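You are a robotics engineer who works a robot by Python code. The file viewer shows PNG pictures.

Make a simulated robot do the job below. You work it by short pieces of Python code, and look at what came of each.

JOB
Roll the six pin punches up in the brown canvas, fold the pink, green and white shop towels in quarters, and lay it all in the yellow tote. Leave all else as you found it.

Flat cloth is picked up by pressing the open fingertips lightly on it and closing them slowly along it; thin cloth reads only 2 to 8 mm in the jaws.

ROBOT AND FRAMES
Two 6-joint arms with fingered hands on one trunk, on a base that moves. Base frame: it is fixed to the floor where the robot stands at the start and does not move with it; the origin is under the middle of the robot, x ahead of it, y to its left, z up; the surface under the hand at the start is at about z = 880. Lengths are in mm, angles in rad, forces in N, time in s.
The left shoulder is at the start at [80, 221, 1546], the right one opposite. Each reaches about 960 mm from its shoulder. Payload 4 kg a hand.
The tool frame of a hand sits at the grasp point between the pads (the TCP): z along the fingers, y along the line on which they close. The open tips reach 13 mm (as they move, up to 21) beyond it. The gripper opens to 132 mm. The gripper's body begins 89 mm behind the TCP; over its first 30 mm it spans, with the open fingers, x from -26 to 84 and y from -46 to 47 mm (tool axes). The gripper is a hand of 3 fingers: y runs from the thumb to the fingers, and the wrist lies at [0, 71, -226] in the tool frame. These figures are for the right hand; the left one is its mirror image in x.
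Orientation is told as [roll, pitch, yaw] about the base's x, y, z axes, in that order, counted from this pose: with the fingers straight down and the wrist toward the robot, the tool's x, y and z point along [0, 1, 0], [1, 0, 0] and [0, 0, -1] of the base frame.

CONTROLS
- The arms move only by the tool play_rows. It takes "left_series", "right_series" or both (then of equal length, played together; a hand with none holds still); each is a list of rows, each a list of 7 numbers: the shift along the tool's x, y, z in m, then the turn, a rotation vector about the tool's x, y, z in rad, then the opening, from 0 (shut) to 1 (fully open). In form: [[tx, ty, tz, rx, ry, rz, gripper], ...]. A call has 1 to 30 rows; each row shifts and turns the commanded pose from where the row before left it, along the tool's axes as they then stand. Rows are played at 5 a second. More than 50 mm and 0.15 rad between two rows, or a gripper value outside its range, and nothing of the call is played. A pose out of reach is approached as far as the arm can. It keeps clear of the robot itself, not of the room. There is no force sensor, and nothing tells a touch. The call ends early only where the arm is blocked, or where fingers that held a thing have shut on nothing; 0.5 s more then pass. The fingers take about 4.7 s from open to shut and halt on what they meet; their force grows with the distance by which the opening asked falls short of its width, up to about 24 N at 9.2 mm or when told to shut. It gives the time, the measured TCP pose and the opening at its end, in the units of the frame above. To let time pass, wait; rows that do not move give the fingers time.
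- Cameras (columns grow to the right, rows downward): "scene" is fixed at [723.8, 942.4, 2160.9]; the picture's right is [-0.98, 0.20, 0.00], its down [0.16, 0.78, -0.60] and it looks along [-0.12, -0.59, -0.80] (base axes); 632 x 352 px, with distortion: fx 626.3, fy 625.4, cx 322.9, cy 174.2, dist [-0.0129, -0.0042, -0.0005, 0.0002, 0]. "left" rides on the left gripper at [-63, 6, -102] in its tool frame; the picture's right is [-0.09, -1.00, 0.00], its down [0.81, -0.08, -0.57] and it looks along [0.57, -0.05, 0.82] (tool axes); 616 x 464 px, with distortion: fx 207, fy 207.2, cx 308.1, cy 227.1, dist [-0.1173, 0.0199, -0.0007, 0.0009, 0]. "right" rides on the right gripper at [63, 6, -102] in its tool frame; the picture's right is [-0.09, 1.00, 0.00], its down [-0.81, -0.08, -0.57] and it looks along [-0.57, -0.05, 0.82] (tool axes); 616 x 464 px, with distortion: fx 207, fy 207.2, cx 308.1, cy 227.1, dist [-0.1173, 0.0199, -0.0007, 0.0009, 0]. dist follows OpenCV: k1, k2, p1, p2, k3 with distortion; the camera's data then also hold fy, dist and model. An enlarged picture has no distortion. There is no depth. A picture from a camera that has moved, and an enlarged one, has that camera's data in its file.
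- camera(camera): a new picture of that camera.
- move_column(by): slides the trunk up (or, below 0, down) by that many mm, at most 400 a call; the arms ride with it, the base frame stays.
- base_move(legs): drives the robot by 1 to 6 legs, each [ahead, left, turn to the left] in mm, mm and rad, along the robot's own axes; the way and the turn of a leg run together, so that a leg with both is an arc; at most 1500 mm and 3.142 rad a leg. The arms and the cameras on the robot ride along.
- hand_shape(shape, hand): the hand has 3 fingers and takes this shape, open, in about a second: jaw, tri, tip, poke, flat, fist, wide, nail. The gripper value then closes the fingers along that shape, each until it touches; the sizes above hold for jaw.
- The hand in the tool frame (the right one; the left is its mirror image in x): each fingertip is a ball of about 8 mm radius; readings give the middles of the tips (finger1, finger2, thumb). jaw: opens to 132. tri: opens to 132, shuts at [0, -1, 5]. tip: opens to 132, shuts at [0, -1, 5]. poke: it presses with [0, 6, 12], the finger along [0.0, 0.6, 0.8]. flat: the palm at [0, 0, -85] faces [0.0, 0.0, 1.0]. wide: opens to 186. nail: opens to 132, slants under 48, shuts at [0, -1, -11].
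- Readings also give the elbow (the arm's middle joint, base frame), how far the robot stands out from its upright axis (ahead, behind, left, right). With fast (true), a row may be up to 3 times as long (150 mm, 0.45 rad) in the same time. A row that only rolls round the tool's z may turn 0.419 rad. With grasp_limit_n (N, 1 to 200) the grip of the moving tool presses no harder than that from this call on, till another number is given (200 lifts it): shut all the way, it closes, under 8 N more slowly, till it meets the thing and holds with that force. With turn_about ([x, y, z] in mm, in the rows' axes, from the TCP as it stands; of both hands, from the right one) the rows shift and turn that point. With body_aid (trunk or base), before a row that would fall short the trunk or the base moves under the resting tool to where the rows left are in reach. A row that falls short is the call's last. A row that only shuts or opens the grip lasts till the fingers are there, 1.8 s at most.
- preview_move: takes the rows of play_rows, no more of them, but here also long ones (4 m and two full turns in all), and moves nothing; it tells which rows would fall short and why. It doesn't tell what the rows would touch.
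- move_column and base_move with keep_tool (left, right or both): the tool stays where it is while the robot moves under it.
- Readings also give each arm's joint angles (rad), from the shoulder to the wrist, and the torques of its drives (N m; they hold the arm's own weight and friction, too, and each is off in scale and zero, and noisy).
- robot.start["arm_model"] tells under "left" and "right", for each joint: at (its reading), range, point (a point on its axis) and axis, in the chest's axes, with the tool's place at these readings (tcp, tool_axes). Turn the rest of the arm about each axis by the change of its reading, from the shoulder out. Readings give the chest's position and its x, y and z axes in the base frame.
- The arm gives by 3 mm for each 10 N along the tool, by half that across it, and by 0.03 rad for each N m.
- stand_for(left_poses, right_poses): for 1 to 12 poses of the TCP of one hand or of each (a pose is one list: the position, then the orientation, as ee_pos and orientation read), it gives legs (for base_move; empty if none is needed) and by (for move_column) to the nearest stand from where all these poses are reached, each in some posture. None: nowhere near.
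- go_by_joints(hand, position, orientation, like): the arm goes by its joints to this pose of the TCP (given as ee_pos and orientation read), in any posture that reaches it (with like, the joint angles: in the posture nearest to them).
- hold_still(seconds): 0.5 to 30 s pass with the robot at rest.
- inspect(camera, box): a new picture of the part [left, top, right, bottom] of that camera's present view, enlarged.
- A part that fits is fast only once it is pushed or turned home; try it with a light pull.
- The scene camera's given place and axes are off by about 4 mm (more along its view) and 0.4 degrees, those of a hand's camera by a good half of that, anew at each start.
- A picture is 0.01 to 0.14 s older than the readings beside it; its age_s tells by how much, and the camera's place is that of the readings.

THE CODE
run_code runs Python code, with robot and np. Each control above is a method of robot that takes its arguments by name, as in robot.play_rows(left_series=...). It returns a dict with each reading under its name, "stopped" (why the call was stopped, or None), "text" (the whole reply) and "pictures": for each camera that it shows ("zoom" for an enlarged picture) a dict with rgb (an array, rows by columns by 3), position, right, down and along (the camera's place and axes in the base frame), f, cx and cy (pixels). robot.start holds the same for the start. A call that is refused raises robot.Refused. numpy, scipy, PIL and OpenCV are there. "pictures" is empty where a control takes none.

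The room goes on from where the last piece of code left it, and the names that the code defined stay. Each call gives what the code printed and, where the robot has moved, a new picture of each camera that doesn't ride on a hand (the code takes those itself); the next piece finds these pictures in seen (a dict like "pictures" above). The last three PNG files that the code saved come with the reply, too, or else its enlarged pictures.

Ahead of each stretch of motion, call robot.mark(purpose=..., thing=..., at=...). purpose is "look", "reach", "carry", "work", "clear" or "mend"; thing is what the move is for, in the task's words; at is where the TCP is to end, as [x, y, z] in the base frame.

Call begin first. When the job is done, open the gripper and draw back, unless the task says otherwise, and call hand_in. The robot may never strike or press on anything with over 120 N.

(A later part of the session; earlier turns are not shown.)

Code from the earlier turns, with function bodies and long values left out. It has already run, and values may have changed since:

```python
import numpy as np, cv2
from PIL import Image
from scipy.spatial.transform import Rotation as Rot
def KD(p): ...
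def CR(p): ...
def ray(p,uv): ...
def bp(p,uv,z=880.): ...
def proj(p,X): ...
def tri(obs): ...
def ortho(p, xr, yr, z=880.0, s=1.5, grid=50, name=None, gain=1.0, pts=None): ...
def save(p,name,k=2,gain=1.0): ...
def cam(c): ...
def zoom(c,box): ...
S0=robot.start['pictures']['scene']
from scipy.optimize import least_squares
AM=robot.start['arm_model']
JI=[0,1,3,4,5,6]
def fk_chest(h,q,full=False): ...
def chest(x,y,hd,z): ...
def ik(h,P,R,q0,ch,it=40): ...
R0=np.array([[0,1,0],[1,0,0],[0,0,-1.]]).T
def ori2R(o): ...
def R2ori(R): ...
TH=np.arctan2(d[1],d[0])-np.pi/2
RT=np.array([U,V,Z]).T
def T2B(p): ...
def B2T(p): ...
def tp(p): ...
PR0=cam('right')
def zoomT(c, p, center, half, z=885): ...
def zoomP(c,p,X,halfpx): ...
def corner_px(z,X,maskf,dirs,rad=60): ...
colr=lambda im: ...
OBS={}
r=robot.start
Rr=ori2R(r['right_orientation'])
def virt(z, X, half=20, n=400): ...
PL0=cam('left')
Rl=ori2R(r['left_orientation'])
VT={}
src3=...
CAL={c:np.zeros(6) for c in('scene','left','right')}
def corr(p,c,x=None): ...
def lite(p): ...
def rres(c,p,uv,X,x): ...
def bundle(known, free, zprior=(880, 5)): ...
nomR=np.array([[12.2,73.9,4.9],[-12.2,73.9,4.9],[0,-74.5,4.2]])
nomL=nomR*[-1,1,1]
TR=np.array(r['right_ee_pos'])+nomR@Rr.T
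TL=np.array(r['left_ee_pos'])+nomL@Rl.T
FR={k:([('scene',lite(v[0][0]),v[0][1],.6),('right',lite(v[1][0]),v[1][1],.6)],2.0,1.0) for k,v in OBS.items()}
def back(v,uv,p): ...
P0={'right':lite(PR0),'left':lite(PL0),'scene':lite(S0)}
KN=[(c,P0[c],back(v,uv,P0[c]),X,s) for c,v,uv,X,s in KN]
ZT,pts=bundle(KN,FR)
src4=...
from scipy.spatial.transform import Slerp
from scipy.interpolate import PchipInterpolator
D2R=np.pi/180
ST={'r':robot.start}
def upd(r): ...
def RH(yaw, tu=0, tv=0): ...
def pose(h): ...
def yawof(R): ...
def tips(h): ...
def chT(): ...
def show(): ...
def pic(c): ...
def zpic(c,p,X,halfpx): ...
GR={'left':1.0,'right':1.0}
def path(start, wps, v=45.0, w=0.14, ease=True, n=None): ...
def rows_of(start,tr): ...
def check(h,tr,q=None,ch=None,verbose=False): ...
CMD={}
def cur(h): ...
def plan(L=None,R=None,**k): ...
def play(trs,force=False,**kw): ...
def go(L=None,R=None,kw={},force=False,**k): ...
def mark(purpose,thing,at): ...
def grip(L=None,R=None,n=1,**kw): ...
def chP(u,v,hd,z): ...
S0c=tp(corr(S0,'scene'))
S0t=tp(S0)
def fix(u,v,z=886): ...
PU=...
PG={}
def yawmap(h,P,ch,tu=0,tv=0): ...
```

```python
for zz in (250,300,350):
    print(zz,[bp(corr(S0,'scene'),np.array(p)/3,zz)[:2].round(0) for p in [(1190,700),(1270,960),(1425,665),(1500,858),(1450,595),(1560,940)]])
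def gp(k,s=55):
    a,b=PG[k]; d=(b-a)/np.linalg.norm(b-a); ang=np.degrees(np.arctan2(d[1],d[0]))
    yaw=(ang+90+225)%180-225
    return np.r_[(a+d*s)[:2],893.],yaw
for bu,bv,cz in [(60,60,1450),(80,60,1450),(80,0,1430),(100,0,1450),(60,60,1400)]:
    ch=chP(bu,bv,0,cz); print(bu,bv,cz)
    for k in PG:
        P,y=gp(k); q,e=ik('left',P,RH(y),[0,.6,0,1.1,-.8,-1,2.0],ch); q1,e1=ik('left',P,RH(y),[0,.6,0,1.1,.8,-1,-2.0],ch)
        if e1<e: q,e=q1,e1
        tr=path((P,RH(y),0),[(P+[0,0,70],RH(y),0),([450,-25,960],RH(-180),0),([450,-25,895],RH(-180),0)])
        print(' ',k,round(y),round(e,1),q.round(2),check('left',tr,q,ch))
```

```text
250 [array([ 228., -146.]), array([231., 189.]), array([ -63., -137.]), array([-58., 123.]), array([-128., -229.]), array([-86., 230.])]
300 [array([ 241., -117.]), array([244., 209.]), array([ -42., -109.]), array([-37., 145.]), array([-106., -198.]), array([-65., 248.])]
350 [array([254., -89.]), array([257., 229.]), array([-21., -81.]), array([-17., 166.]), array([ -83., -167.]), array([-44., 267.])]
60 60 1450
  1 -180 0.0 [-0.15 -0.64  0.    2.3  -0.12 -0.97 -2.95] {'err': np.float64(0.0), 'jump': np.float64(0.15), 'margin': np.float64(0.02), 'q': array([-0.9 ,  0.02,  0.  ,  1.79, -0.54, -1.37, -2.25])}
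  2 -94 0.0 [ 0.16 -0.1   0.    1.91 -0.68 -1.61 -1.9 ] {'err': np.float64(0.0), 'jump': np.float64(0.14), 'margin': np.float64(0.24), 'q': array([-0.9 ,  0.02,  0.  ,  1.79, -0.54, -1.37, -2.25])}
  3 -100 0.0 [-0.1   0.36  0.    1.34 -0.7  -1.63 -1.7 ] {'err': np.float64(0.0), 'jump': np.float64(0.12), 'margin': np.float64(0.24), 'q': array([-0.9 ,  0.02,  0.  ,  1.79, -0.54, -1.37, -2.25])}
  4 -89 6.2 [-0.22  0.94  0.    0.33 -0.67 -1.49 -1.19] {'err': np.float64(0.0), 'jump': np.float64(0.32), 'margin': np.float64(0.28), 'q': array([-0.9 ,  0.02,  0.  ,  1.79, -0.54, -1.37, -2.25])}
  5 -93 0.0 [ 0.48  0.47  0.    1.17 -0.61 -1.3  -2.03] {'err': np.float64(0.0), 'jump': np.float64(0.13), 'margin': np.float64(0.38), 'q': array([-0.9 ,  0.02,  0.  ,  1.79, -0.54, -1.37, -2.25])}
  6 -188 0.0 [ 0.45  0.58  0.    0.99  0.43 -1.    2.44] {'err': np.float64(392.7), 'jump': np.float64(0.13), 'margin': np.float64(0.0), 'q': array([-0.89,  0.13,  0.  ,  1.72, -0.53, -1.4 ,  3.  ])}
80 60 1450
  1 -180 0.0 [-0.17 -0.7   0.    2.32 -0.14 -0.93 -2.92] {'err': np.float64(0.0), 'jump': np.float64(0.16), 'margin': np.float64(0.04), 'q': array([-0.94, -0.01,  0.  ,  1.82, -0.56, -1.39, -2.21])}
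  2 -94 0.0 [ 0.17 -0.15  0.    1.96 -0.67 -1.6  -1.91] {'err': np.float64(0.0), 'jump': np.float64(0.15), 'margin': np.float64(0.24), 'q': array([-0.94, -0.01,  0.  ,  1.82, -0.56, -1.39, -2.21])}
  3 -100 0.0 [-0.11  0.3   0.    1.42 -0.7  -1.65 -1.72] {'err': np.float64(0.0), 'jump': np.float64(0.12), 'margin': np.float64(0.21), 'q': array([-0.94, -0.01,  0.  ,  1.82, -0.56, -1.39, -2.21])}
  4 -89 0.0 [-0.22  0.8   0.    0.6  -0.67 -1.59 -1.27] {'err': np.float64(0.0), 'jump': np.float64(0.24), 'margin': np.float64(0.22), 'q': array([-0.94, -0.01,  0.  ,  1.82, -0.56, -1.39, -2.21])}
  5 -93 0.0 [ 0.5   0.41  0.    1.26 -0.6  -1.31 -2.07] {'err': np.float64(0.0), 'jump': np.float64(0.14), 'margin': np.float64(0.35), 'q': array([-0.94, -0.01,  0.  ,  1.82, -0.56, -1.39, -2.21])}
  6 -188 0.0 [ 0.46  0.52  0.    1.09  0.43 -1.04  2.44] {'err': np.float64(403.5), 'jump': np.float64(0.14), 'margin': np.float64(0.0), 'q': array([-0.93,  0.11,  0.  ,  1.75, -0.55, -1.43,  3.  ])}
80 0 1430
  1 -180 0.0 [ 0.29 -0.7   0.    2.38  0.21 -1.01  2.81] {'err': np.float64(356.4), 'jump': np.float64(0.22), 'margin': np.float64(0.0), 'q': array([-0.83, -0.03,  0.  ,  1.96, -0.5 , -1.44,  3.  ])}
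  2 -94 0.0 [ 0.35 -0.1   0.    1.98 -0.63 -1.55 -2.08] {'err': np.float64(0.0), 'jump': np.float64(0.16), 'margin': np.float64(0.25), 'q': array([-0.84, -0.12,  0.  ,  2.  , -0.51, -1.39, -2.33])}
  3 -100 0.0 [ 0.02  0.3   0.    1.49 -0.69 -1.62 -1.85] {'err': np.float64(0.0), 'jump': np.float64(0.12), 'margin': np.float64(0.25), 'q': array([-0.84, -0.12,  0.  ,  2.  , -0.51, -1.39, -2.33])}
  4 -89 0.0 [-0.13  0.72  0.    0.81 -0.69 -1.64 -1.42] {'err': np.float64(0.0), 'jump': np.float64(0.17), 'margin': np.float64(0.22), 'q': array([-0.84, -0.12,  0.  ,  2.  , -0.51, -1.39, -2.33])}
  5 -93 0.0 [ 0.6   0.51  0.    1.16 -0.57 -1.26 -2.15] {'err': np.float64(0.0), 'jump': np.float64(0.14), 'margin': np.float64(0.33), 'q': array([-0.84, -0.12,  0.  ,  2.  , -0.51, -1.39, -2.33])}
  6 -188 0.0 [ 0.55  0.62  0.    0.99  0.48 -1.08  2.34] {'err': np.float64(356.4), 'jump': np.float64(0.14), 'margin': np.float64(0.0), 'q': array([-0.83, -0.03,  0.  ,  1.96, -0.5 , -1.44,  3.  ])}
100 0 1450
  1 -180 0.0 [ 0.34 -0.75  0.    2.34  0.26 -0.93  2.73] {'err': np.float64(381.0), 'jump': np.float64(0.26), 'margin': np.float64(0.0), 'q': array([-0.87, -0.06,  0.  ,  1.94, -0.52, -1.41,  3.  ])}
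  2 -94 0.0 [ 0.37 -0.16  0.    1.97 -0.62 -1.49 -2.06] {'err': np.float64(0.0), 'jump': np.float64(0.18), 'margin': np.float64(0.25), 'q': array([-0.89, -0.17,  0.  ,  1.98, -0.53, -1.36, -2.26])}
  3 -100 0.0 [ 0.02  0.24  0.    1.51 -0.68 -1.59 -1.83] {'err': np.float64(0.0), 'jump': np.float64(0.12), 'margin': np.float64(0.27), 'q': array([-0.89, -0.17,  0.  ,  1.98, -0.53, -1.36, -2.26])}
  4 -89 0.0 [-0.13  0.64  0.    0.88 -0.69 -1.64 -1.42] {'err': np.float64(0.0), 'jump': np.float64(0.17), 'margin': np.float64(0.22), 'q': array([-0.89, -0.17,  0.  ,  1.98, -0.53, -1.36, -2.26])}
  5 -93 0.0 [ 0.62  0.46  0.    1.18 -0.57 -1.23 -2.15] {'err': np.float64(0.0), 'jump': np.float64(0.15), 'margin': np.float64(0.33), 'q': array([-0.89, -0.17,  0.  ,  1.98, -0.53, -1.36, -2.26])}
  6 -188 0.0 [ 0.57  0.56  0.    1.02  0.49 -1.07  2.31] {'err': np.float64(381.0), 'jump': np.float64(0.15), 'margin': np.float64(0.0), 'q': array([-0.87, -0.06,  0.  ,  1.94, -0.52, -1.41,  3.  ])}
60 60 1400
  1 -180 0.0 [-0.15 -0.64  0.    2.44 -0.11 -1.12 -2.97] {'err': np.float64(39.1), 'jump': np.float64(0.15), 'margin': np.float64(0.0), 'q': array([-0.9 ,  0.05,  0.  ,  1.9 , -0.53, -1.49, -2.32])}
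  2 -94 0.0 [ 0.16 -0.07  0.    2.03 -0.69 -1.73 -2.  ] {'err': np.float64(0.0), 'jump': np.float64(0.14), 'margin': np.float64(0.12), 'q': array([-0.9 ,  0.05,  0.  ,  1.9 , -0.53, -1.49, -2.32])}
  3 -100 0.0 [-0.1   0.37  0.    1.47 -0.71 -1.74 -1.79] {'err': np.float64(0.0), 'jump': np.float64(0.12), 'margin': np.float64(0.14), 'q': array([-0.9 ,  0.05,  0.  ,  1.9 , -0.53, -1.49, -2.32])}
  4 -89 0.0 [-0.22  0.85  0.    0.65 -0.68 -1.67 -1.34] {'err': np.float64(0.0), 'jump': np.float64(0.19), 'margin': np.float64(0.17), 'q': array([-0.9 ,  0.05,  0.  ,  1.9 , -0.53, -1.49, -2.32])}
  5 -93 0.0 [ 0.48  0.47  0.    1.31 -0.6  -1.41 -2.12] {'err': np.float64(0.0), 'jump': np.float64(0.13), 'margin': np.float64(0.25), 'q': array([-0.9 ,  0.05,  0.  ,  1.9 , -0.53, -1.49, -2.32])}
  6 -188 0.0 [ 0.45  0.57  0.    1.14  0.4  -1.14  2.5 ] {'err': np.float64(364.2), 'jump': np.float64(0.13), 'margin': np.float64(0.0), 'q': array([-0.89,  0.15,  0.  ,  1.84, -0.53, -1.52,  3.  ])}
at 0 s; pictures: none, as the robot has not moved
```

```python
pl=tp(corr(PL0,'left'))
print('leg foot',bp(pl,[255,35],0).round(0))
for uv in [(200,0),(228,0),(400,5)]:
    print(uv,[bp(pl,uv,z)[:2].round(0) for z in (0,200,300,400)])
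z=zoom('left',[60,0,460,300]); save(z,'a.png',1.5,1.6)
z=zoom('scene',[30,250,230,352]); save(z,'b.png',1.5,1.8)
for bu,bv,cz in [(80,100,1450),(80,140,1450),(80,140,1480),(100,140,1490),(80,180,1470),(60,180,1440)]:
    ch=chP(bu,bv,0,cz); P,y=gp(6); y+=360
    q,e=ik('left',P,RH(y),[0,.6,0,1.1,.8,-1,2.0],ch)
    out=[]
    for tu in (0,8,16):
        tr=path((P,RH(y),0),[(P+[0,0,70],RH(y),0),([600,250,980],RH(90),0),([440,-25,960],RH(0,tu),0),([440,-25,897],RH(0,tu),0)])
        c=check('left',tr,q,ch); out.append((c['err'],c['margin']))
    P,y=gp(4); q4,e4=ik('left',P,RH(y),[0,.6,0,1.1,-.8,-1,-2.0],ch)
    print(bu,bv,cz,round(e,1),np.array(out).tolist(),'P4',round(e4,1),q4[3].round(2))
```

```text
leg foot [337. 638.   0.]
(200, 0) [array([590., 623.]), array([491., 641.]), array([442., 650.]), array([392., 659.])]
(228, 0) [array([484., 574.]), array([404., 601.]), array([364., 614.]), array([324., 627.])]
(400, 5) [array([-149.,  259.]), array([-116.,  342.]), array([-99., 383.]), array([-83., 425.])]
80 100 1450 0.0 [[170.7, 0.0], [144.8, 0.0], [111.9, 0.0]] P4 0.0 0.43
80 140 1450 0.0 [[131.9, 0.0], [110.0, 0.0], [82.3, 0.0]] P4 120.7 0.03
80 140 1480 0.0 [[95.0, 0.0], [70.4, 0.0], [40.7, 0.0]] P4 39.2 0.58
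100 140 1490 0.0 [[81.1, 0.0], [55.9, 0.0], [26.2, 0.0]] P4 14.7 0.05
80 180 1470 0.0 [[68.7, 0.0], [48.8, 0.0], [24.3, 0.0]] P4 48.9 0.59
60 180 1440 0.0 [[103.0, 0.0], [85.4, 0.0], [62.3, 0.0]] P4 52.1 0.58
at 0 s; pictures: a.png, b.png
```

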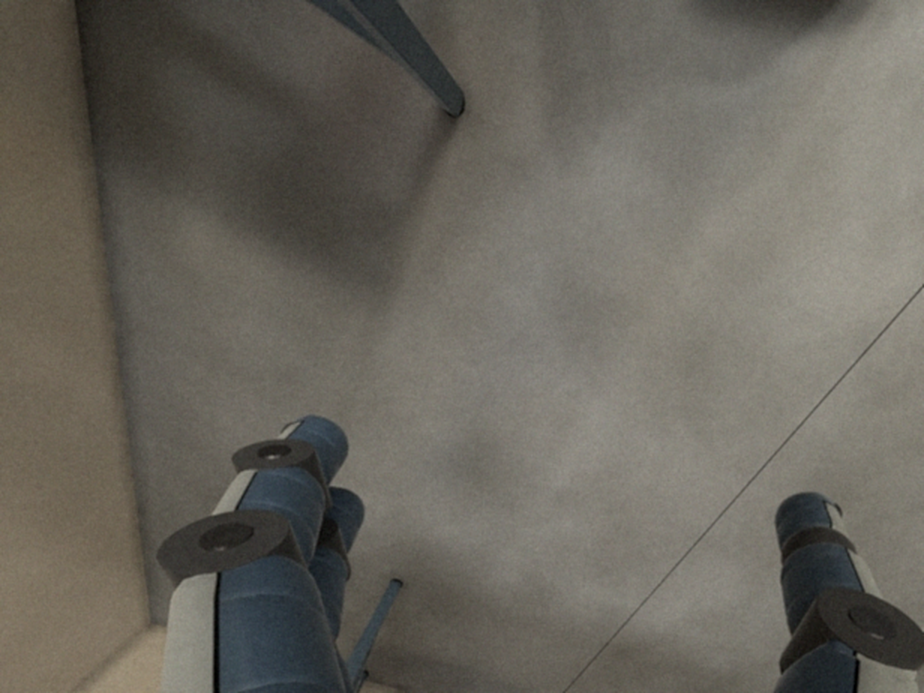

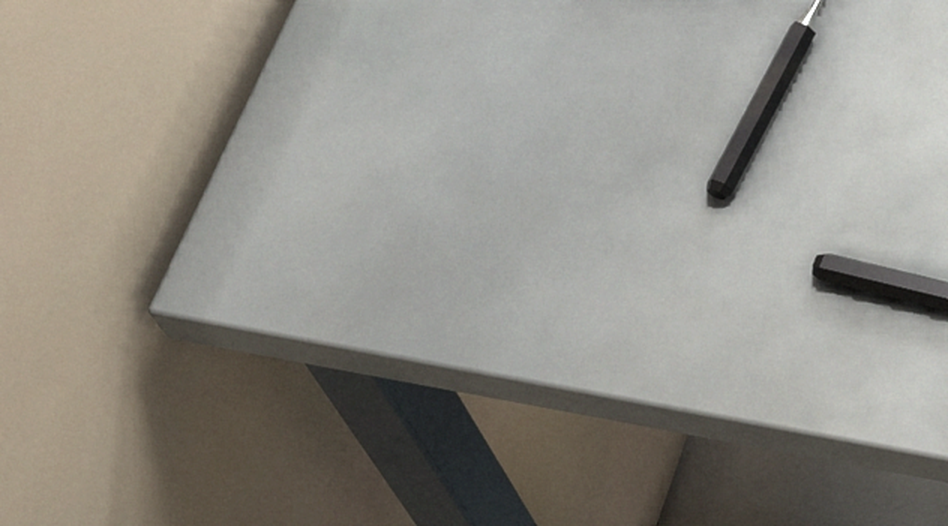

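```python
def solve(h,P,R,ch,sign=None):
    best=None
    for q0 in ([0,.5,0,1.2,-.7,-1.4,-2.0],[0,.5,0,1.2,.7,-1.4,2.0],[0,.5,0,1.2,-.5,-1.8,-.7],[0,.5,0,1.2,.5,-1.8,.7]):
        q0=list(q0); q,e=ik(h,P,R,q0,ch)
        rg=np.array(AM[h]['range']); m=np.minimum(q-rg[:,0],rg[:,1]-q)[JI].min()
        sc=m if e<1 else -e/100
        if best is None or sc>best[0]: best=(sc,q)
    return best
for bu,bv,cz in [(120,100,1545),(150,100,1545),(150,130,1545),(150,130,1520),(170,130,1530),(130,150,1530)]:
    ch=chP(bu,bv,0,cz); o=[]
    for k in PG:
        P,y=gp(k); s,q=solve('left',P,RH(y),ch); s2,q2=solve('left',P,RH(y+180),ch); o.append(f'{k}:{s:.2f}/{s2:.2f}')
    for y,tu in((0,0),(0,10),(180,0)):
        s,q=solve('left',[440,-25,896],RH(y,tu),ch); s2,q=solve('left',[440,-25,950],RH(y,tu),ch); o.append(f'pl{y},{tu}:{s:.2f}/{s2:.2f}')
    print(bu,bv,cz,' '.join(o))
```

```text
120 100 1545 1:0.44/-0.90 2:0.55/0.11 3:0.48/0.35 4:-0.19/0.53 5:0.85/0.26 6:0.63/-0.47 pl0,0:0.07/-0.37 pl0,10:0.16/0.01 pl180,0:0.75/0.62
150 100 1545 1:0.38/-0.70 2:0.57/0.09 3:0.45/0.33 4:0.50/0.68 5:0.84/0.17 6:0.64/-0.21 pl0,0:0.08/-0.30 pl0,10:0.17/0.03 pl180,0:0.68/0.58
150 130 1545 1:0.44/-0.55 2:0.49/0.15 3:0.42/0.37 4:0.33/0.72 5:0.80/0.15 6:0.56/-0.13 pl0,0:0.12/-0.08 pl0,10:0.20/0.06 pl180,0:0.66/0.57
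150 130 1520 1:0.42/-0.94 2:0.44/0.09 3:0.36/0.31 4:0.40/0.64 5:0.74/0.08 6:0.52/0.18 pl0,0:0.06/-0.40 pl0,10:0.14/-0.03 pl180,0:0.63/0.51
170 130 1530 1:0.41/-0.60 2:0.47/0.10 3:0.36/0.32 4:0.37/0.64 5:0.76/0.07 6:0.55/0.10 pl0,0:0.09/-0.21 pl0,10:0.17/0.03 pl180,0:0.61/0.50
130 150 1530 1:0.50/-0.83 2:0.41/0.16 3:0.38/0.37 4:-0.13/0.69 5:0.73/0.14 6:0.48/-0.16 pl0,0:0.11/-0.16 pl0,10:0.18/0.04 pl180,0:0.68/0.56
at 0 s; pictures: none, as the robot has not moved
```

```python
TIPLOG=[]
def upd(r):
    if 'left_ee_pos' in r:
        ST['r']=r
        for h in('left','right'):
            if r[h+'_shape']=='jaw': TIPLOG.append((r[h+'_grip_width'],*np.array(r[h+'_fingertips'])[:,2],*np.array(r[h+'_fingertips'])[:,1]))
    return r
def baseT():
    b=ST['r']['robot x, y, heading']; return B2T([b[0],b[1],0])[:2],b[2]-TH
def leg_to(u,v,hd=0):
    p,h=baseT(); d=np.array([u,v])-p; c,s=np.cos(h),np.sin(h); d=np.array([c*d[0]+s*d[1],-s*d[0]+c*d[1]]); th=hd-h
    if abs(th)>1e-4:
        a,b=np.sin(th)/th,(1-np.cos(th))/th; d=np.linalg.solve([[a,-b],[b,a]],d)
    return [float(d[0]),float(d[1]),float(th)]
def pre(P,R,u,v,hd=0):
    # the pose to take now so that the hand is at (P,R) once the base stands at (u,v,hd)
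    p,h=baseT(); Rz=Rot.from_euler('z',h-hd).as_matrix()
    return Rz@(np.array(P,float)-[u,v,0])+[p[0],p[1],0],Rz@R
def drive(u,v,hd=0,**kw):
    r=upd(robot.base_move(legs=[leg_to(u,v,hd)],**kw)); CMD.clear(); return r
P6,y6=gp(6); y6+=360
B1=(150,130)
L=[pre([550,640,1010],RH(85),*B1)+(0.6,),pre([P6[0],P6[1],985],RH(y6),*B1)+(0.27,)]
Rr_=[pre([750,-200,1022],RH(40),*B1)+(0.7,),pre([500,-350,1020],RH(80),*B1)+(0.4,)]
trs=plan(L,Rr_)
print({h:(len(t),check(h,t)) for h,t in trs.items()})
pv=robot.preview_move(**{h+'_series':rows_of(cur(h),t) for h,t in trs.items()}); print(pv['text'])
```

```text
{'left': (22, {'err': np.float64(303.7), 'jump': np.float64(0.25), 'margin': np.float64(0.0), 'q': array([ 0.39,  0.24,  0.  ,  1.5 ,  0.36, -1.14,  2.57])}), 'right': (22, {'err': np.float64(82.1), 'jump': np.float64(0.17), 'margin': np.float64(0.0), 'q': array([ 0.59, -0.09,  0.  ,  1.99, -0.63, -1.58, -2.1 ])})}
left hand would fall short: row 1, 2, 3, 4, 5, 6, 7, 8, 9, 10, 11, 12, 13, 14, 15, 16, 17, 18, 19, 20, 21, 22 (row 1: joint 5 at its end (1 is at the shoulder); short by 18.0 mm and 0.105 rad; another posture of the arm reaches the last pose; with body_aid the robot looks for a place from which the rows are in reach)
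right hand would fall short: row 2, 3, 4, 5, 6, 7, 8, 9, 10, 11, 12, 13, 14, 15, 16, 17, 18, 19, 20, 21, 22 (row 2: joint 5 at its end (1 is at the shoulder); short by 10.0 mm and 0.07 rad; another posture of the arm reaches the last pose; with body_aid the robot looks for a place from which the rows are in reach)
left fingertips at the last pose, as now bent (base frame): [[510.0, 412.0, 981.0], [507.0, 389.0, 981.0], [656.0, 381.0, 983.0]]
right fingertips at the last pose, as now bent (base frame): [[350.0, -404.0, 1016.0], [374.0, -409.0, 1016.0], [336.0, -553.0, 1017.0]]
at 0 s; pictures: scene
```

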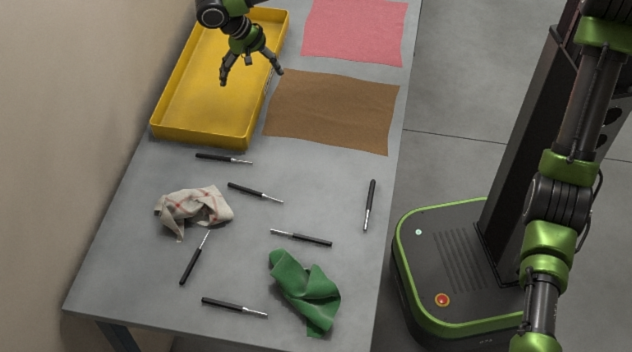

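```python
src5 = r'''
def autolean(h,start,tr,q=None,ch=None,m=0.07,slope=0.07):
    ch=ch or chT(); q=np.array(ST['r'][h+'_joint angles'] if q is None else q,float)
    rg=AM[h]['range'][5]; keep=list(rg); rg[0],rg[1]=-3,3
    sh=ch[0]+ch[1]@np.array(AM[h]['point'][1]); need=[];axs=[]
    try:
        for P,R,g in tr:
            d=(P+R@[0,71,-226]-sh)[:2]; d/=np.linalg.norm(d); ax=np.array([d[1],-d[0],0]); a=0
            while True:
                q2,e=ik(h,P,Rot.from_rotvec(ax*a).as_matrix()@R,q,ch)
                if abs(q2[5])<keep[1]-m or a>1.0: break
                a+=0.03
            q=q2; need.append(a); axs.append(ax)
    finally: rg[0],rg[1]=keep
    need=np.array(need); i=np.arange(len(tr))
    if need.max()==0: return tr
    env=np.max(need[None,:]-slope*np.abs(i[:,None]-i[None,:]),axis=1).clip(0)
    env=np.minimum(env,np.maximum(need[-1]+0.1*(i[-1]-i),0)); env=np.minimum(env,0.1*(i+1))
    return [(P,Rot.from_rotvec(ax*a).as_matrix()@R,g) for (P,R,g),ax,a in zip(tr,axs,env)]
def resample(start,tr,n):
    al=[start]+list(tr); ts=np.arange(len(al)); t=np.linspace(0,ts[-1],n+1)[1:]
    P=PchipInterpolator(ts,np.array([a[0] for a in al]))(t) if len(al)>2 else np.array([al[0][0]+(al[1][0]-al[0][0])*x for x in t])
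    R=Slerp(ts,Rot.from_matrix(np.array([a[1] for a in al])))(t).as_matrix(); g=np.interp(t,ts,[a[2] for a in al])
    return list(zip(P,R,g))
def okrows(start,tr):
    x=np.array(rows_of(start,tr)); return np.linalg.norm(x[:,:3],axis=1).max()<0.0497 and np.linalg.norm(x[:,3:6],axis=1).max()<0.1495
def plan(L=None,R=None,lean=False,**k):
    trs={h:path(cur(h),w,**k) for h,w in(('left',L),('right',R)) if w}
    n=max(len(t) for t in trs.values())
    while True:
        k2=dict(k); k2['n']=n
        trs={h:path(cur(h),w,**k2) for h,w in(('left',L),('right',R)) if w}
        if lean: trs={h:autolean(h,cur(h),t) for h,t in trs.items()}
        if all(okrows(cur(h),t) for h,t in trs.items()): return trs
        n+=1
def pv(trs):
    for h,t in trs.items(): print(h,len(t),check(h,t),'zmin',round(min(a[0][2] for a in t),1))
    if len(t)<=30: print(robot.preview_move(**{h+'_series':rows_of(cur(h),t) for h,t in trs.items()})['text'][:420])
'''
open('/workdir/h5.py','w').write(src5); exec(src5)
L=[pre([540,720,1020],RH(45,15,20),*B1)+(0.7,),pre([650,600,1005],RH(110,5,5),*B1)+(0.4,),pre([P6[0],P6[1],985],RH(y6),*B1)+(0.27,)]
Rr_=[pre([750,-200,1022],RH(40,10,0),*B1)+(0.7,),pre([520,-330,1020],RH(80),*B1)+(0.4,)]
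trs=plan(L,Rr_,lean=True); pv(trs)
```

```text
left 43 {'err': np.float64(0.0), 'jump': np.float64(0.16), 'margin': np.float64(0.03), 'q': array([ 0.39,  0.24,  0.  ,  1.5 ,  0.36, -1.14,  2.57])} zmin 985.0
right 43 {'err': np.float64(56.7), 'jump': np.float64(0.4), 'margin': np.float64(0.0), 'q': array([ 0.51, -0.07,  0.  ,  1.97, -0.65, -1.62, -2.04])} zmin 1020.0
at 0 s; pictures: none, as the robot has not moved
```

```python
check('right',plan(None,Rr_,lean=True)['right'][:12],verbose=True)
src6 = r'''
def retime(start,tr,v,w):
    al=[start]+list(tr)
    c=[0]
    for a,b in zip(al[:-1],al[1:]): c.append(c[-1]+max(np.linalg.norm(b[0]-a[0])/v,np.linalg.norm(Rot.from_matrix(a[1].T@b[1]).as_rotvec())/w,1e-3))
    return al,np.array(c)
def sample(al,c,n):
    t=np.linspace(0,c[-1],n+1)[1:]; t[-1]=c[-1]
    P=PchipInterpolator(c,np.array([a[0] for a in al]))(t); R=Slerp(c,Rot.from_matrix(np.array([a[1] for a in al])))(t).as_matrix()
    return list(zip(P,R,np.interp(t,c,[a[2] for a in al])))
def free(L=None,R=None,v=46.,w=0.145):
    # free-air paths with automatic lean, retimed to even speed
    d={}
    for h,wp in(('left',L),('right',R)):
        if wp: d[h]=retime(cur(h),autolean(h,cur(h),path(cur(h),wp)),v,w)
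    n=int(np.ceil(max(c[-1] for al,c in d.values())))
    while True:
        trs={h:sample(al,c,n) for h,(al,c) in d.items()}
        if all(okrows(cur(h),t) for h,t in trs.items()): return trs
        n+=1
'''
open('/workdir/h6.py','w').write(src6); exec(src6)
L=[pre([500,800,1020],RH(20,14,22),*B1)+(0.8,),pre([600,660,1005],RH(90,12,12),*B1)+(0.4,),pre([P6[0],P6[1],985],RH(y6),*B1)+(0.27,)]
Rr_=[pre([800,-130,1022],RH(20,18,0),*B1)+(0.8,),pre([660,-240,1022],RH(55,15,0),*B1)+(0.6,),pre([520,-330,1020],RH(80),*B1)+(0.4,)]
trs=free(L,Rr_); pv(trs)
```

```text
0 [ 708.   25. 1022.] 62.4 [ 0.03  0.77  0.    0.78 -0.09 -2.01 -0.13]
1 [ 707.   15. 1022.] 56.3 [ 0.03  0.62  0.    1.05 -0.16 -2.01 -0.23]
2 [ 705.    3. 1022.] 23.8 [ 0.04  0.5   0.    1.24 -0.22 -2.01 -0.32]
3 [ 702.  -10. 1022.] 0.0 [ 0.05  0.39  0.    1.4  -0.27 -1.96 -0.4 ]
4 [ 698.  -23. 1022.] 0.0 [ 0.06  0.36  0.    1.45 -0.33 -1.94 -0.49]
5 [ 694.  -37. 1022.] 0.0 [ 0.07  0.33  0.    1.48 -0.38 -1.92 -0.59]
6 [ 689.  -52. 1022.] 0.0 [ 0.09  0.32  0.    1.5  -0.44 -1.92 -0.71]
7 [ 684.  -68. 1022.] 0.0 [ 0.11  0.31  0.    1.51 -0.48 -1.92 -0.83]
8 [ 678.  -84. 1022.] 0.0 [ 0.13  0.31  0.    1.52 -0.53 -1.93 -0.95]
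9 [ 669. -102. 1022.] 0.0 [ 0.15  0.3   0.    1.54 -0.57 -1.92 -1.07]
10 [ 657. -120. 1022.] 0.0 [ 0.18  0.29  0.    1.55 -0.61 -1.93 -1.2 ]
11 [ 643. -140. 1022.] 0.0 [ 0.21  0.28  0.    1.56 -0.65 -1.94 -1.34]
left 24 {'err': np.float64(0.0), 'jump': np.float64(0.18), 'margin': np.float64(0.04), 'q': array([ 0.39,  0.24,  0.  ,  1.5 ,  0.36, -1.14,  2.57])} zmin 985.0
right 24 {'err': np.float64(57.5), 'jump': np.float64(0.27), 'margin': np.float64(0.0), 'q': array([ 0.51, -0.07,  0.  ,  1.97, -0.65, -1.62, -2.04])} zmin 1020.0
right hand would fall short: row 1, 2, 3, 4, 5, 6, 7, 8, 9, 10, 11, 12, 13, 14, 15, 16, 17, 18, 19, 20, 21, 22, 23, 24 (row 1: joint 5 at its end (1 is at the shoulder); short by 2.0 mm and 0.07 rad; another posture of the arm reaches the last pose; with body_aid the robot looks for a place from which the rows are in reach)
left fingertips at the last pose, as now bent (base frame): [[510.0, 412.0, 982.0], [507.0, 38
at 0 s; pictures: scene
```

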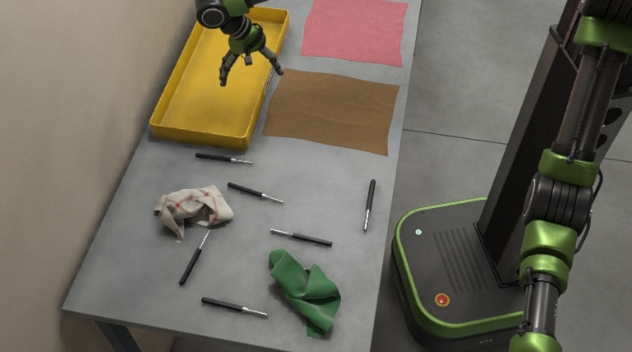

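```python
src7 = r'''
def jpath(h,P,R,g,q1=None,n=30,lift=0):
    ch=chT(); P0,R0_,g0=cur(h); q0=np.array(ST['r'][h+'_joint angles'],float)
    if q1 is None: s,q1=solve(h,P,R,ch)
    def F(q):
        p,r=fk_chest(h,q); return ch[1]@p+ch[0],ch[1]@r
    p,r=F(q0); dp=P0-p; dr=Rot.from_matrix(R0_@r.T).as_rotvec(); tr=[]
    for s in np.linspace(0,1,n+1)[1:]:
        p,r=F(q0+(q1-q0)*s); tr.append((p+dp*(1-s)+[0,0,lift*np.sin(np.pi*s)],Rot.from_rotvec(dr*(1-s)).as_matrix()@r,g0+(g-g0)*s))
    tr[-1]=(np.array(P,float),R,g); return tr
def fin(d,v=46.,w=0.145):
    d={h:retime(cur(h),t,v,w) for h,t in d.items()}
    n=int(np.ceil(max(c[-1] for al,c in d.values())))
    while True:
        trs={h:sample(al,c,n) for h,(al,c) in d.items()}
        if all(okrows(cur(h),t) for h,t in trs.items()): return trs
        n+=1
'''
open('/workdir/h7.py','w').write(src7); exec(src7)
tR=jpath('right',*pre([520,-330,1020],RH(80),*B1),0.4)
tL=jpath('left',*pre([P6[0],P6[1],985],RH(y6),*B1),0.27)
for t in (tL,tR): print([tuple(np.round(a[0]).astype(int).tolist()) for a in t[::4]])
trs=fin({'left':tL,'right':tR}); pv(trs)
```

```text
[(20, 795, 1017), (77, 835, 1014), (129, 854, 1022), (172, 848, 1029), (211, 818, 1026), (253, 766, 1010), (307, 694, 991), (372, 608, 983)]
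[(715, 28, 1015), (728, -4, 991), (728, -41, 975), (713, -83, 967), (685, -128, 966), (645, -176, 972), (594, -224, 987), (535, -271, 1012)]
left 25 {'err': np.float64(0.0), 'jump': np.float64(0.17), 'margin': np.float64(0.06), 'q': array([ 0.39,  0.24,  0.  ,  1.5 ,  0.36, -1.14,  2.57])} zmin 983.5
right 25 {'err': np.float64(1300.6), 'jump': np.float64(3.63), 'margin': np.float64(0.0), 'q': array([ 0.51, -0.07,  0.  ,  1.97,  2.49,  1.62,  1.1 ])} zmin 965.8
every row is in reach
left fingertips at the last pose, as now bent (base frame): [[510.0, 413.0, 982.0], [507.0, 389.0, 982.0], [656.0, 381.0, 983.0]]
right fingertips at the last pose, as now bent (base frame): [[370.0, -385.0, 1016.0], [393.0, -389.0, 1016.0], [356.0, -534.0, 1016.0]]
at 0 s; pictures: scene
```

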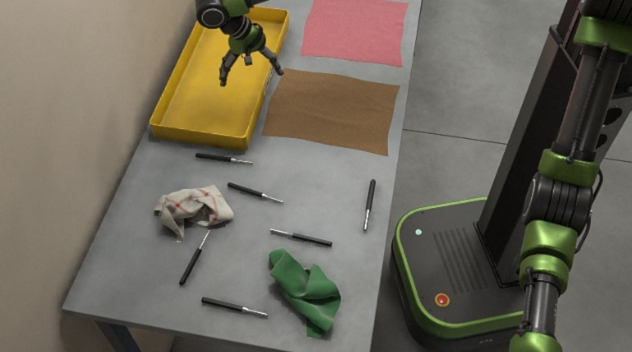

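```python
tR=jpath('right',*pre([520,-330,1020],RH(80),*B1),0.4)
tR=[(np.array([P[0],P[1],1022+8*np.sin(np.pi*i/29)]),R,g) for i,(P,R,g) in enumerate(tR)]
trs=fin({'left':tL,'right':tR})
t=robot.preview_move(**{h+'_series':rows_of(cur(h),t) for h,t in trs.items()})['text']; print(t[:300])
if not t.startswith('every'):
    tR=jpath('right',*pre([520,-330,1020],RH(80),*B1),0.4,lift=35); trs=fin({'left':tL,'right':tR})
    t=robot.preview_move(**{h+'_series':rows_of(cur(h),t) for h,t in trs.items()})['text']; print(t[:300])
print([tuple(np.round(a[0]).astype(int).tolist()) for a in trs['right'][::3]])
if t.startswith('every'):
    mark('reach','pin punch',P6)
    play(trs,force=True); show()
    r=drive(*B1); show(); print(r['text'])
    PL=pic('left'); save(PL,'l.png',2,1.3)
```

```text
right hand would fall short: row 1, 2, 3, 4, 5, 6, 7, 8, 9, 10, 11, 12, 13, 14, 15, 16, 17, 18, 19, 20, 21, 22, 23, 24 (row 1: joint 5 at its end (1 is at the shoulder); short by 5.0 mm and 0.035 rad; another posture of the arm reaches the last pose; with body_aid the robot looks for a place from wh
right hand would fall short: row 3, 5, 6, 7, 8, 9, 10, 11, 12, 13, 14, 15, 16, 17, 18, 19, 20, 21, 22, 23, 24, 25 (row 3: joint 5 at its end (1 is at the shoulder); short by 10.0 mm and 0.07 rad; another posture of the arm reaches the last pose; with body_aid the robot looks for a place from which t
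[(715, 26, 1018), (728, -1, 1009), (729, -35, 1004), (717, -74, 1002), (693, -116, 1001), (658, -162, 1000), (614, -206, 1003), (568, -246, 1009), (519, -283, 1020)]
at 0 s; pictures: scene
```

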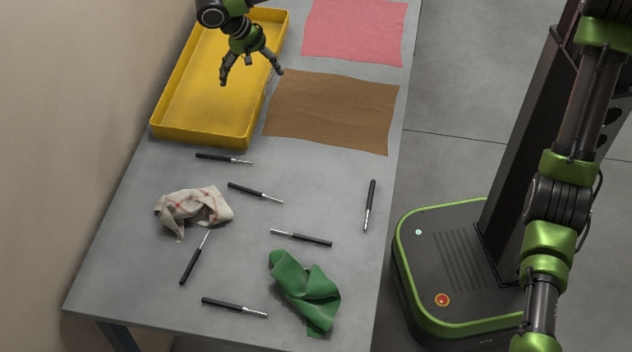

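```python
src8 = r'''
def jpath(h,P,R,g,q1=None,n=30,dq=np.zeros(7)):
    ch=chT(); P0,R0_,g0=cur(h); q0=np.array(ST['r'][h+'_joint angles'],float)
    if q1 is None: s,q1=solve(h,P,R,ch)
    def F(q):
        p,r=fk_chest(h,q); return ch[1]@p+ch[0],ch[1]@r
    p,r=F(q0); dp=P0-p; dr=Rot.from_matrix(R0_@r.T).as_rotvec(); tr=[]
    for s in np.linspace(0,1,n+1)[1:]:
        p,r=F(q0+(q1-q0)*s+4*s*(1-s)*np.array(dq)); tr.append((p+dp*(1-s),Rot.from_rotvec(dr*(1-s)).as_matrix()@r,g0+(g-g0)*s))
    tr[-1]=(np.array(P,float),R,g); return tr
def prev(trs):
    n=len(next(iter(trs.values()))); st=int(np.ceil(n/30))
    d={h:(t if st==1 else t[::-1][::st][::-1]) for h,t in trs.items()}
    t=robot.preview_move(**{h+'_series':rows_of(cur(h),t) for h,t in d.items()})['text']
    if not t.startswith('every'): print(t[:500])
    return t.startswith('every')
def trace(t,k=3): print([tuple(np.round(a[0]).astype(int).tolist()) for a in t[::k]])
'''
open('/workdir/h8.py','w').write(src8); exec(src8)
tR=jpath('right',*pre([520,-330,1020],RH(80),*B1),0.4,dq=[0,0,0,0.05,0,0.13,0])
trs=fin({'left':tL,'right':tR}); trace(trs['right'])
if prev(trs) and min(a[0][2] for a in trs['right'])>990:
    mark('reach','pin punch',P6)
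    play(trs,force=True); show()
    r=drive(*B1); show(); print(r['text'])
    PL=pic('left'); save(PL,'l.png',2,1.3)
```

```text
[(721, 29, 1015), (749, 9, 1000), (763, -22, 991), (759, -61, 987), (735, -109, 987), (691, -162, 990), (638, -209, 996), (580, -249, 1006), (519, -283, 1020)]
at 0 s; pictures: scene
```

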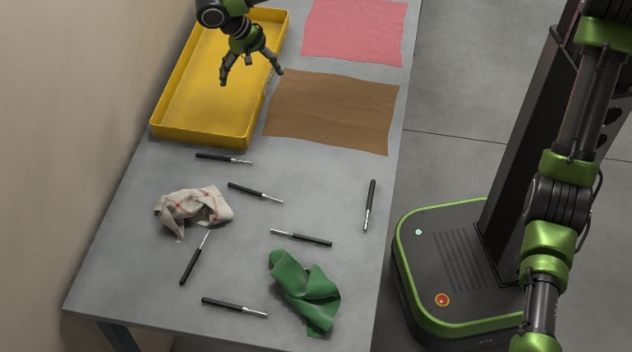

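```python
tR=jpath('right',*pre([520,-330,1020],RH(80),*B1),0.4,dq=[0,0,0,0.09,0,0.13,0])
trs=fin({'left':tL,'right':tR}); trace(trs['right'])
if prev(trs):
    mark('reach','pin punch',P6)
    play(trs,force=True); show()
    r=drive(*B1); show(); print(r['text'])
    PL=pic('left'); save(PL,'l.png',2,1.3)
```

```text
[(722, 30, 1017), (754, 11, 1006), (771, -18, 1002), (769, -58, 1002), (745, -108, 1003), (699, -161, 1004), (643, -209, 1006), (583, -249, 1011), (519, -283, 1020)]
left [389.1 583.6 986.9] yaw -165.1 z [ 0.  0. -1.] w 34.7 q [ 0.4   0.23  0.    1.52  0.36 -1.15  2.57]
right [ 516.5 -284.8 1020.5] yaw 102.5 z [-0.  0. -1.] w 53.3 q [ 0.52 -0.08  0.    1.99 -0.64 -1.62 -2.05]
t 6.5 base [1. 0.] 0.394 chest z 1545.5 stopped None
left [732.8 512.9 987.8] yaw 172.0 z [ 0. -0. -1.] w 34.9 q [ 0.4   0.23  0.    1.53  0.36 -1.15  2.57]
right [ 511.  -336.  1020.4] yaw 79.5 z [ 0.  0. -1.] w 53.3 q [ 0.52 -0.08  0.    1.99 -0.64 -1.62 -2.05]
t 9.1 base [150. 128.] -0.01 chest z 1545.5 stopped None
time: 9.1
left_ee_pos: [872.9, 195.1, 987.8]
left_orientation: [0.0, 0.003, 2.611]
left_grip_width: 34.9
left_shape: jaw
left_fingertips: [[-12.4, 25.7, 5.2], [12.6, 26.2, 4.7], [-0.8, -26.9, 3.6]]
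left_joint angles: [0.398, 0.227, 0.0, 1.527, 0.365, -1.148, 2.567]
left_joint torques: [-0.74, 13.42, -0.76, 6.95, 0.18, 0.57, -0.04]
left_elbow: [467.0, 233.0, 1189.0]
right_ee_pos: [344.5, -505.3, 1020.4]
right_orientation: [0.0, -0.005, 0.997]
right_grip_width: 53.3
right_shape: jaw
right_fingertips: [[11.8, 34.9, 5.0], [-12.1, 34.6, 4.8], [-0.2, -35.5, 4.1]]
right_joint angles: [0.52, -0.079, 0.0, 1.988, -0.644, -1.621, -2.049]
right_joint torques: [0.73, 7.12, -1.16, 6.78, -0.55, 0.08, -0.17]
right_elbow: [178.0, -180.0, 1169.0]
trunk travel left (down, up): [-798.0, 42.0]
robot x, y, heading: [187.5, 61.7, -0.401]
stands out: [650.0, 290.0, 480.0, 530.0]
chest position: [187.0, 61.1, 1545.5]
chest axes: [[0.9206, -0.3905, -0.0009], [0.3905, 0.9206, 0.0001], [0.0008, -0.0005, 1.0]]
at 9 s; pictures: scene, l.png
```

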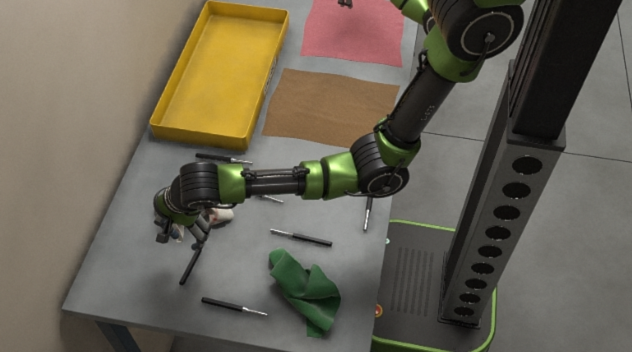

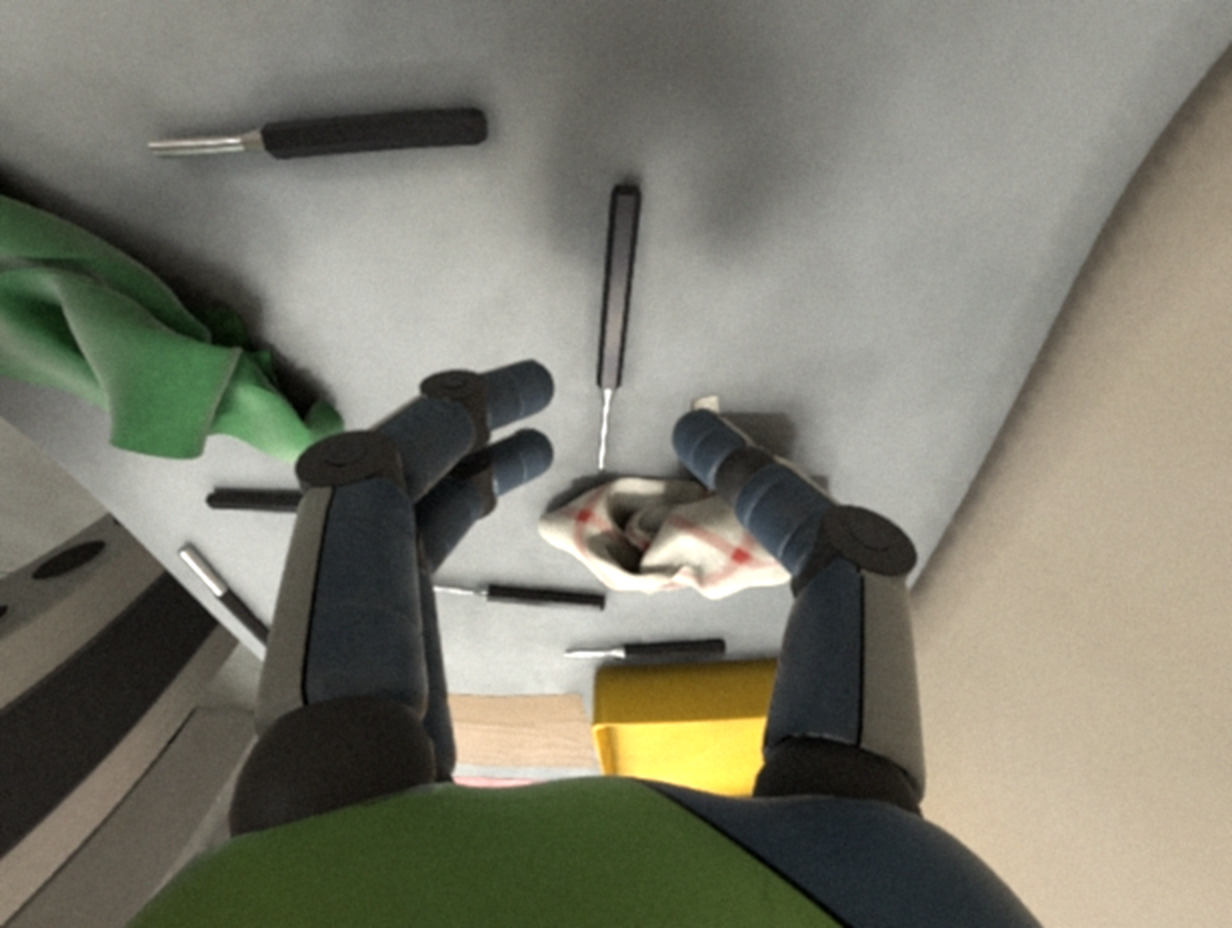

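```python
PR=pic('right'); save(PR,'r.png',1.5,1.3)
def tile(items,name,half=20,n=300,cols=6,gam=0.7,step=None):
    ims=[];vs=[]
    for c,p,X in items:
        X=np.array(X,float); d=np.linalg.norm(X-p['position'])
        z=zpic(c,p,X,max(52,1.8*half*p['f']/d)); v=virt(z,X,half,n); vs.append(v)
        im=(255*(v['rgb']/255.)**gam).astype(np.uint8)
        for k in range(0,n,50): im[k,::5]=(0,255,255); im[::5,k]=(0,255,255)
        cv2.drawMarker(im,(n//2,n//2),(255,0,255),0,8); ims.append(im)
    while len(ims)%cols: ims.append(np.zeros_like(ims[0]))
    Image.fromarray(np.vstack([np.hstack(ims[i:i+cols]) for i in range(0,len(ims),cols)])).save(name); return vs
SC=pic('scene')
pts_=[PG[6][1],PG[5][1],PG[4][1],PG[1][1],PG[5][0],PG[6][0]]
vs=tile([('left',PL,X) for X in pts_]+[('scene',SC,X) for X in pts_],'t.png')
ortho(PR,(280,1000),(-620,260),z=881,s=1.5,name='topR.png',gain=1.2,pts=list(pts.values()))
```

```text
at 9 s; pictures: r.png, t.png, topR.png
```

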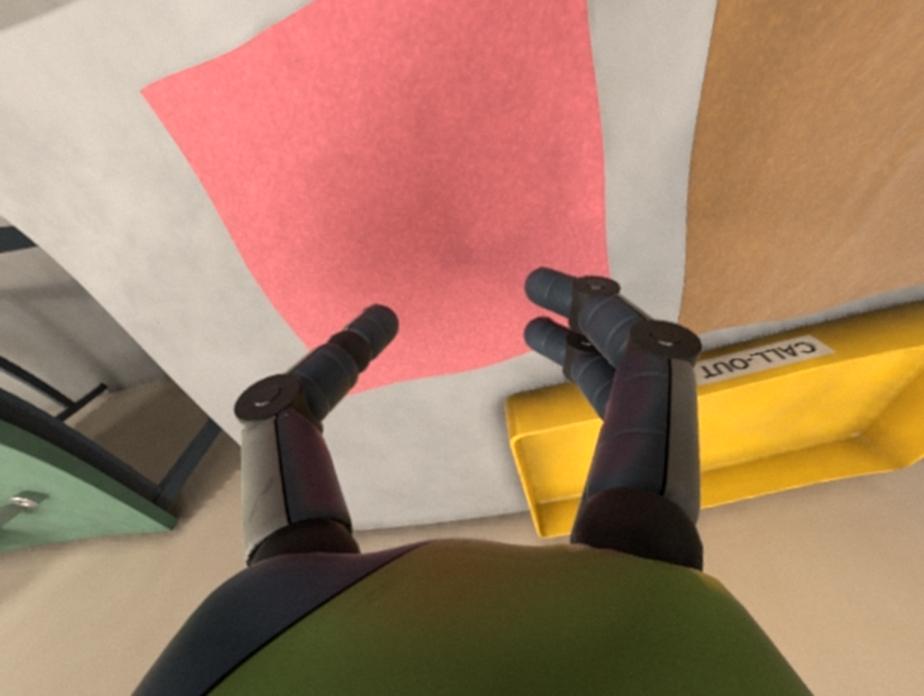

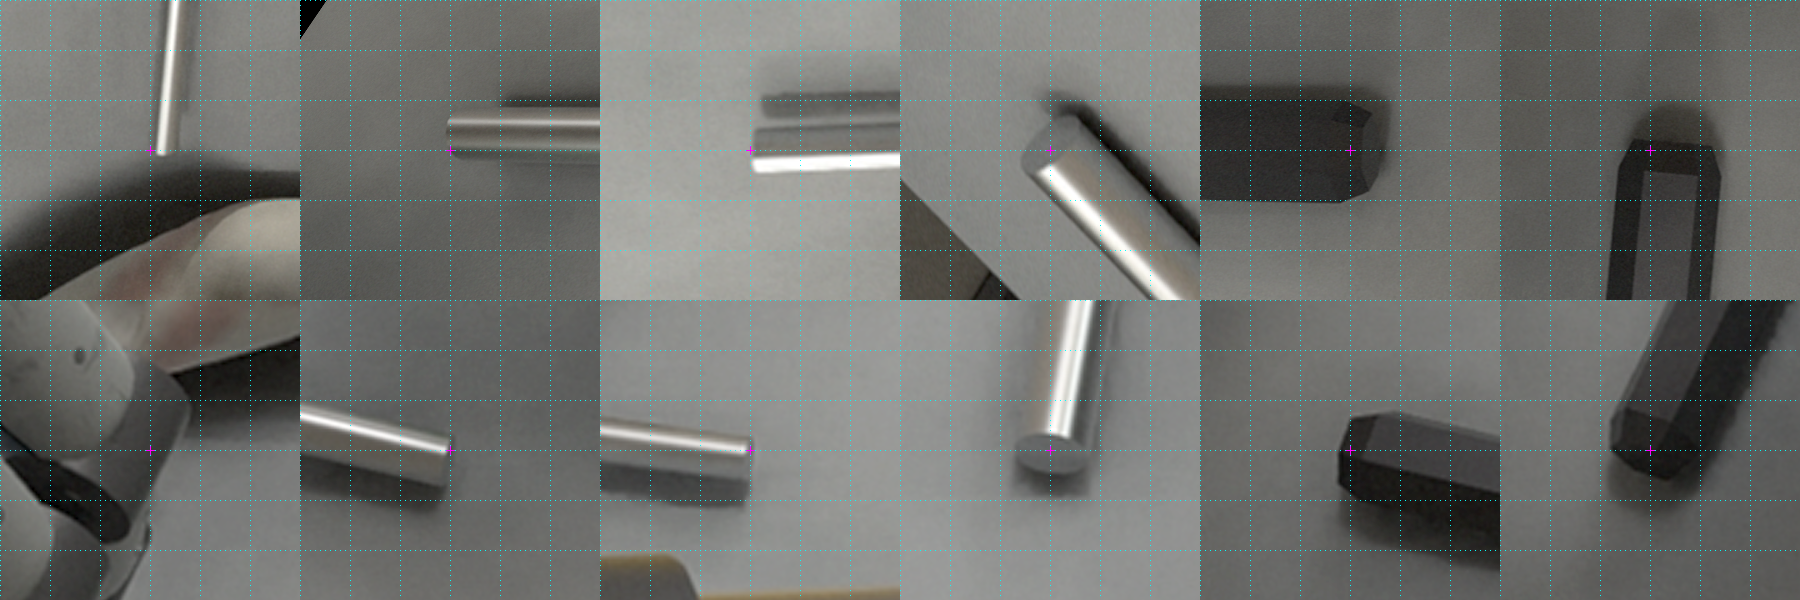

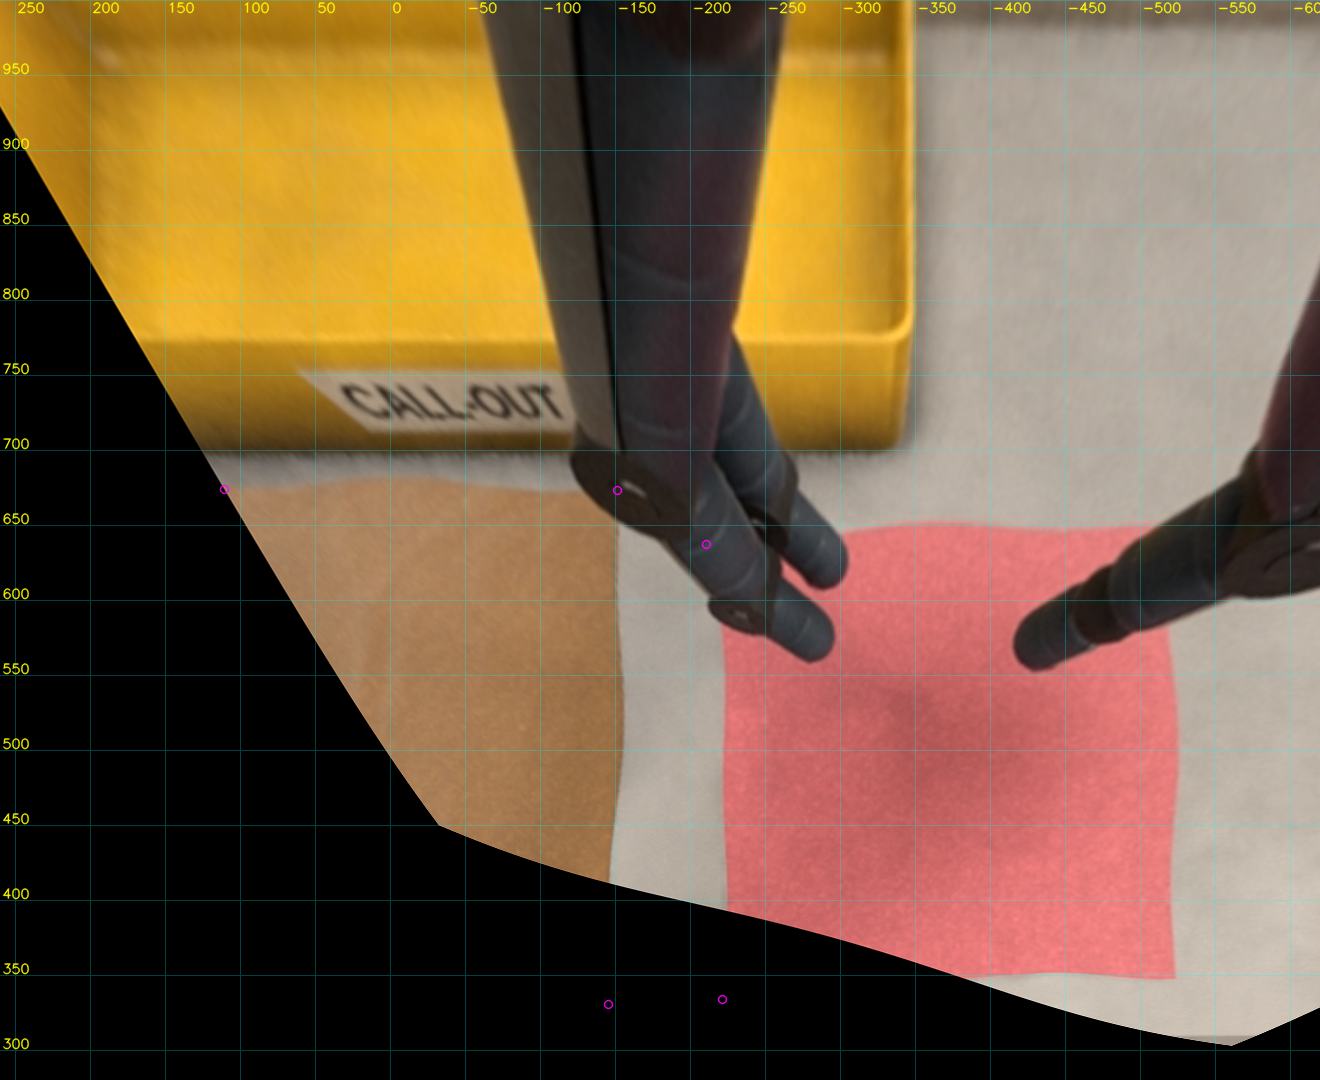

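```python
rawL=lite(cam('left')); rawS=lite(cam('scene'))
obsL={1:(148,133),2:(154,150),3:(150,144)}; obsS={1:(148,165),2:(152,160),3:(151,153)}
for i in obsL: FR[f'tip{i}']=([('left',rawL,back(vs[i],obsL[i],PL),.6),('scene',rawS,back(vs[6+i],obsS[i],SC),.6)],6.0,0.3)
ZT,pts=bundle(KN,FR); print(pts)
PL2=tp(corr(rawL,'left'))
a=bp(PL2,back(vs[5],(169,143),PL),ZT+6); b=bp(PL2,back(vs[0],(165,153),PL),ZT+6); print(a.round(1),b.round(1),np.linalg.norm(a-b))
PG[6]=(a,b); print(gp(6))
```

```text
scene [-1.   1.3  0.4 -4.9  0.9 -5. ] [3.3 3.4 4.1 2.1 2.  2.1]
left [ 2.3 -1.  -0.7  0.6 -2.2  0.7] [0.6 0.5 0.6 2.9 2.7 2.1]
right [ 0.3  0.3 -8.2 -2.   1.6 -3.3] [0.6 0.5 0.6 3.2 2.7 2.2]
bench z 879.7 1.1 cost 8.6 maxres 1.6
{'c_fl': array([673.9, 110.7, 881.6]), 'c_fr': array([ 673.4, -150.9,  882. ]), 'c_nr': array([ 331. , -144.6,  881.9]), 'p_fl': array([ 637.2, -210.7,  881.8]), 'p_nl': array([ 333.8, -220.7,  881.1]), 'tip1': array([532.8, 612. , 885.8]), 'tip2': array([671.6, 210.1, 885.7]), 'tip3': array([357.4, 355.8, 885.7])}
[742.9 575.6 885.7] [722.1 425.5 885.7] 151.56281962444726
(array([735.38336226, 521.16811496, 893.        ]), np.float64(-187.90456671266304))
at 9 s; pictures: none, as the robot has not moved
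```

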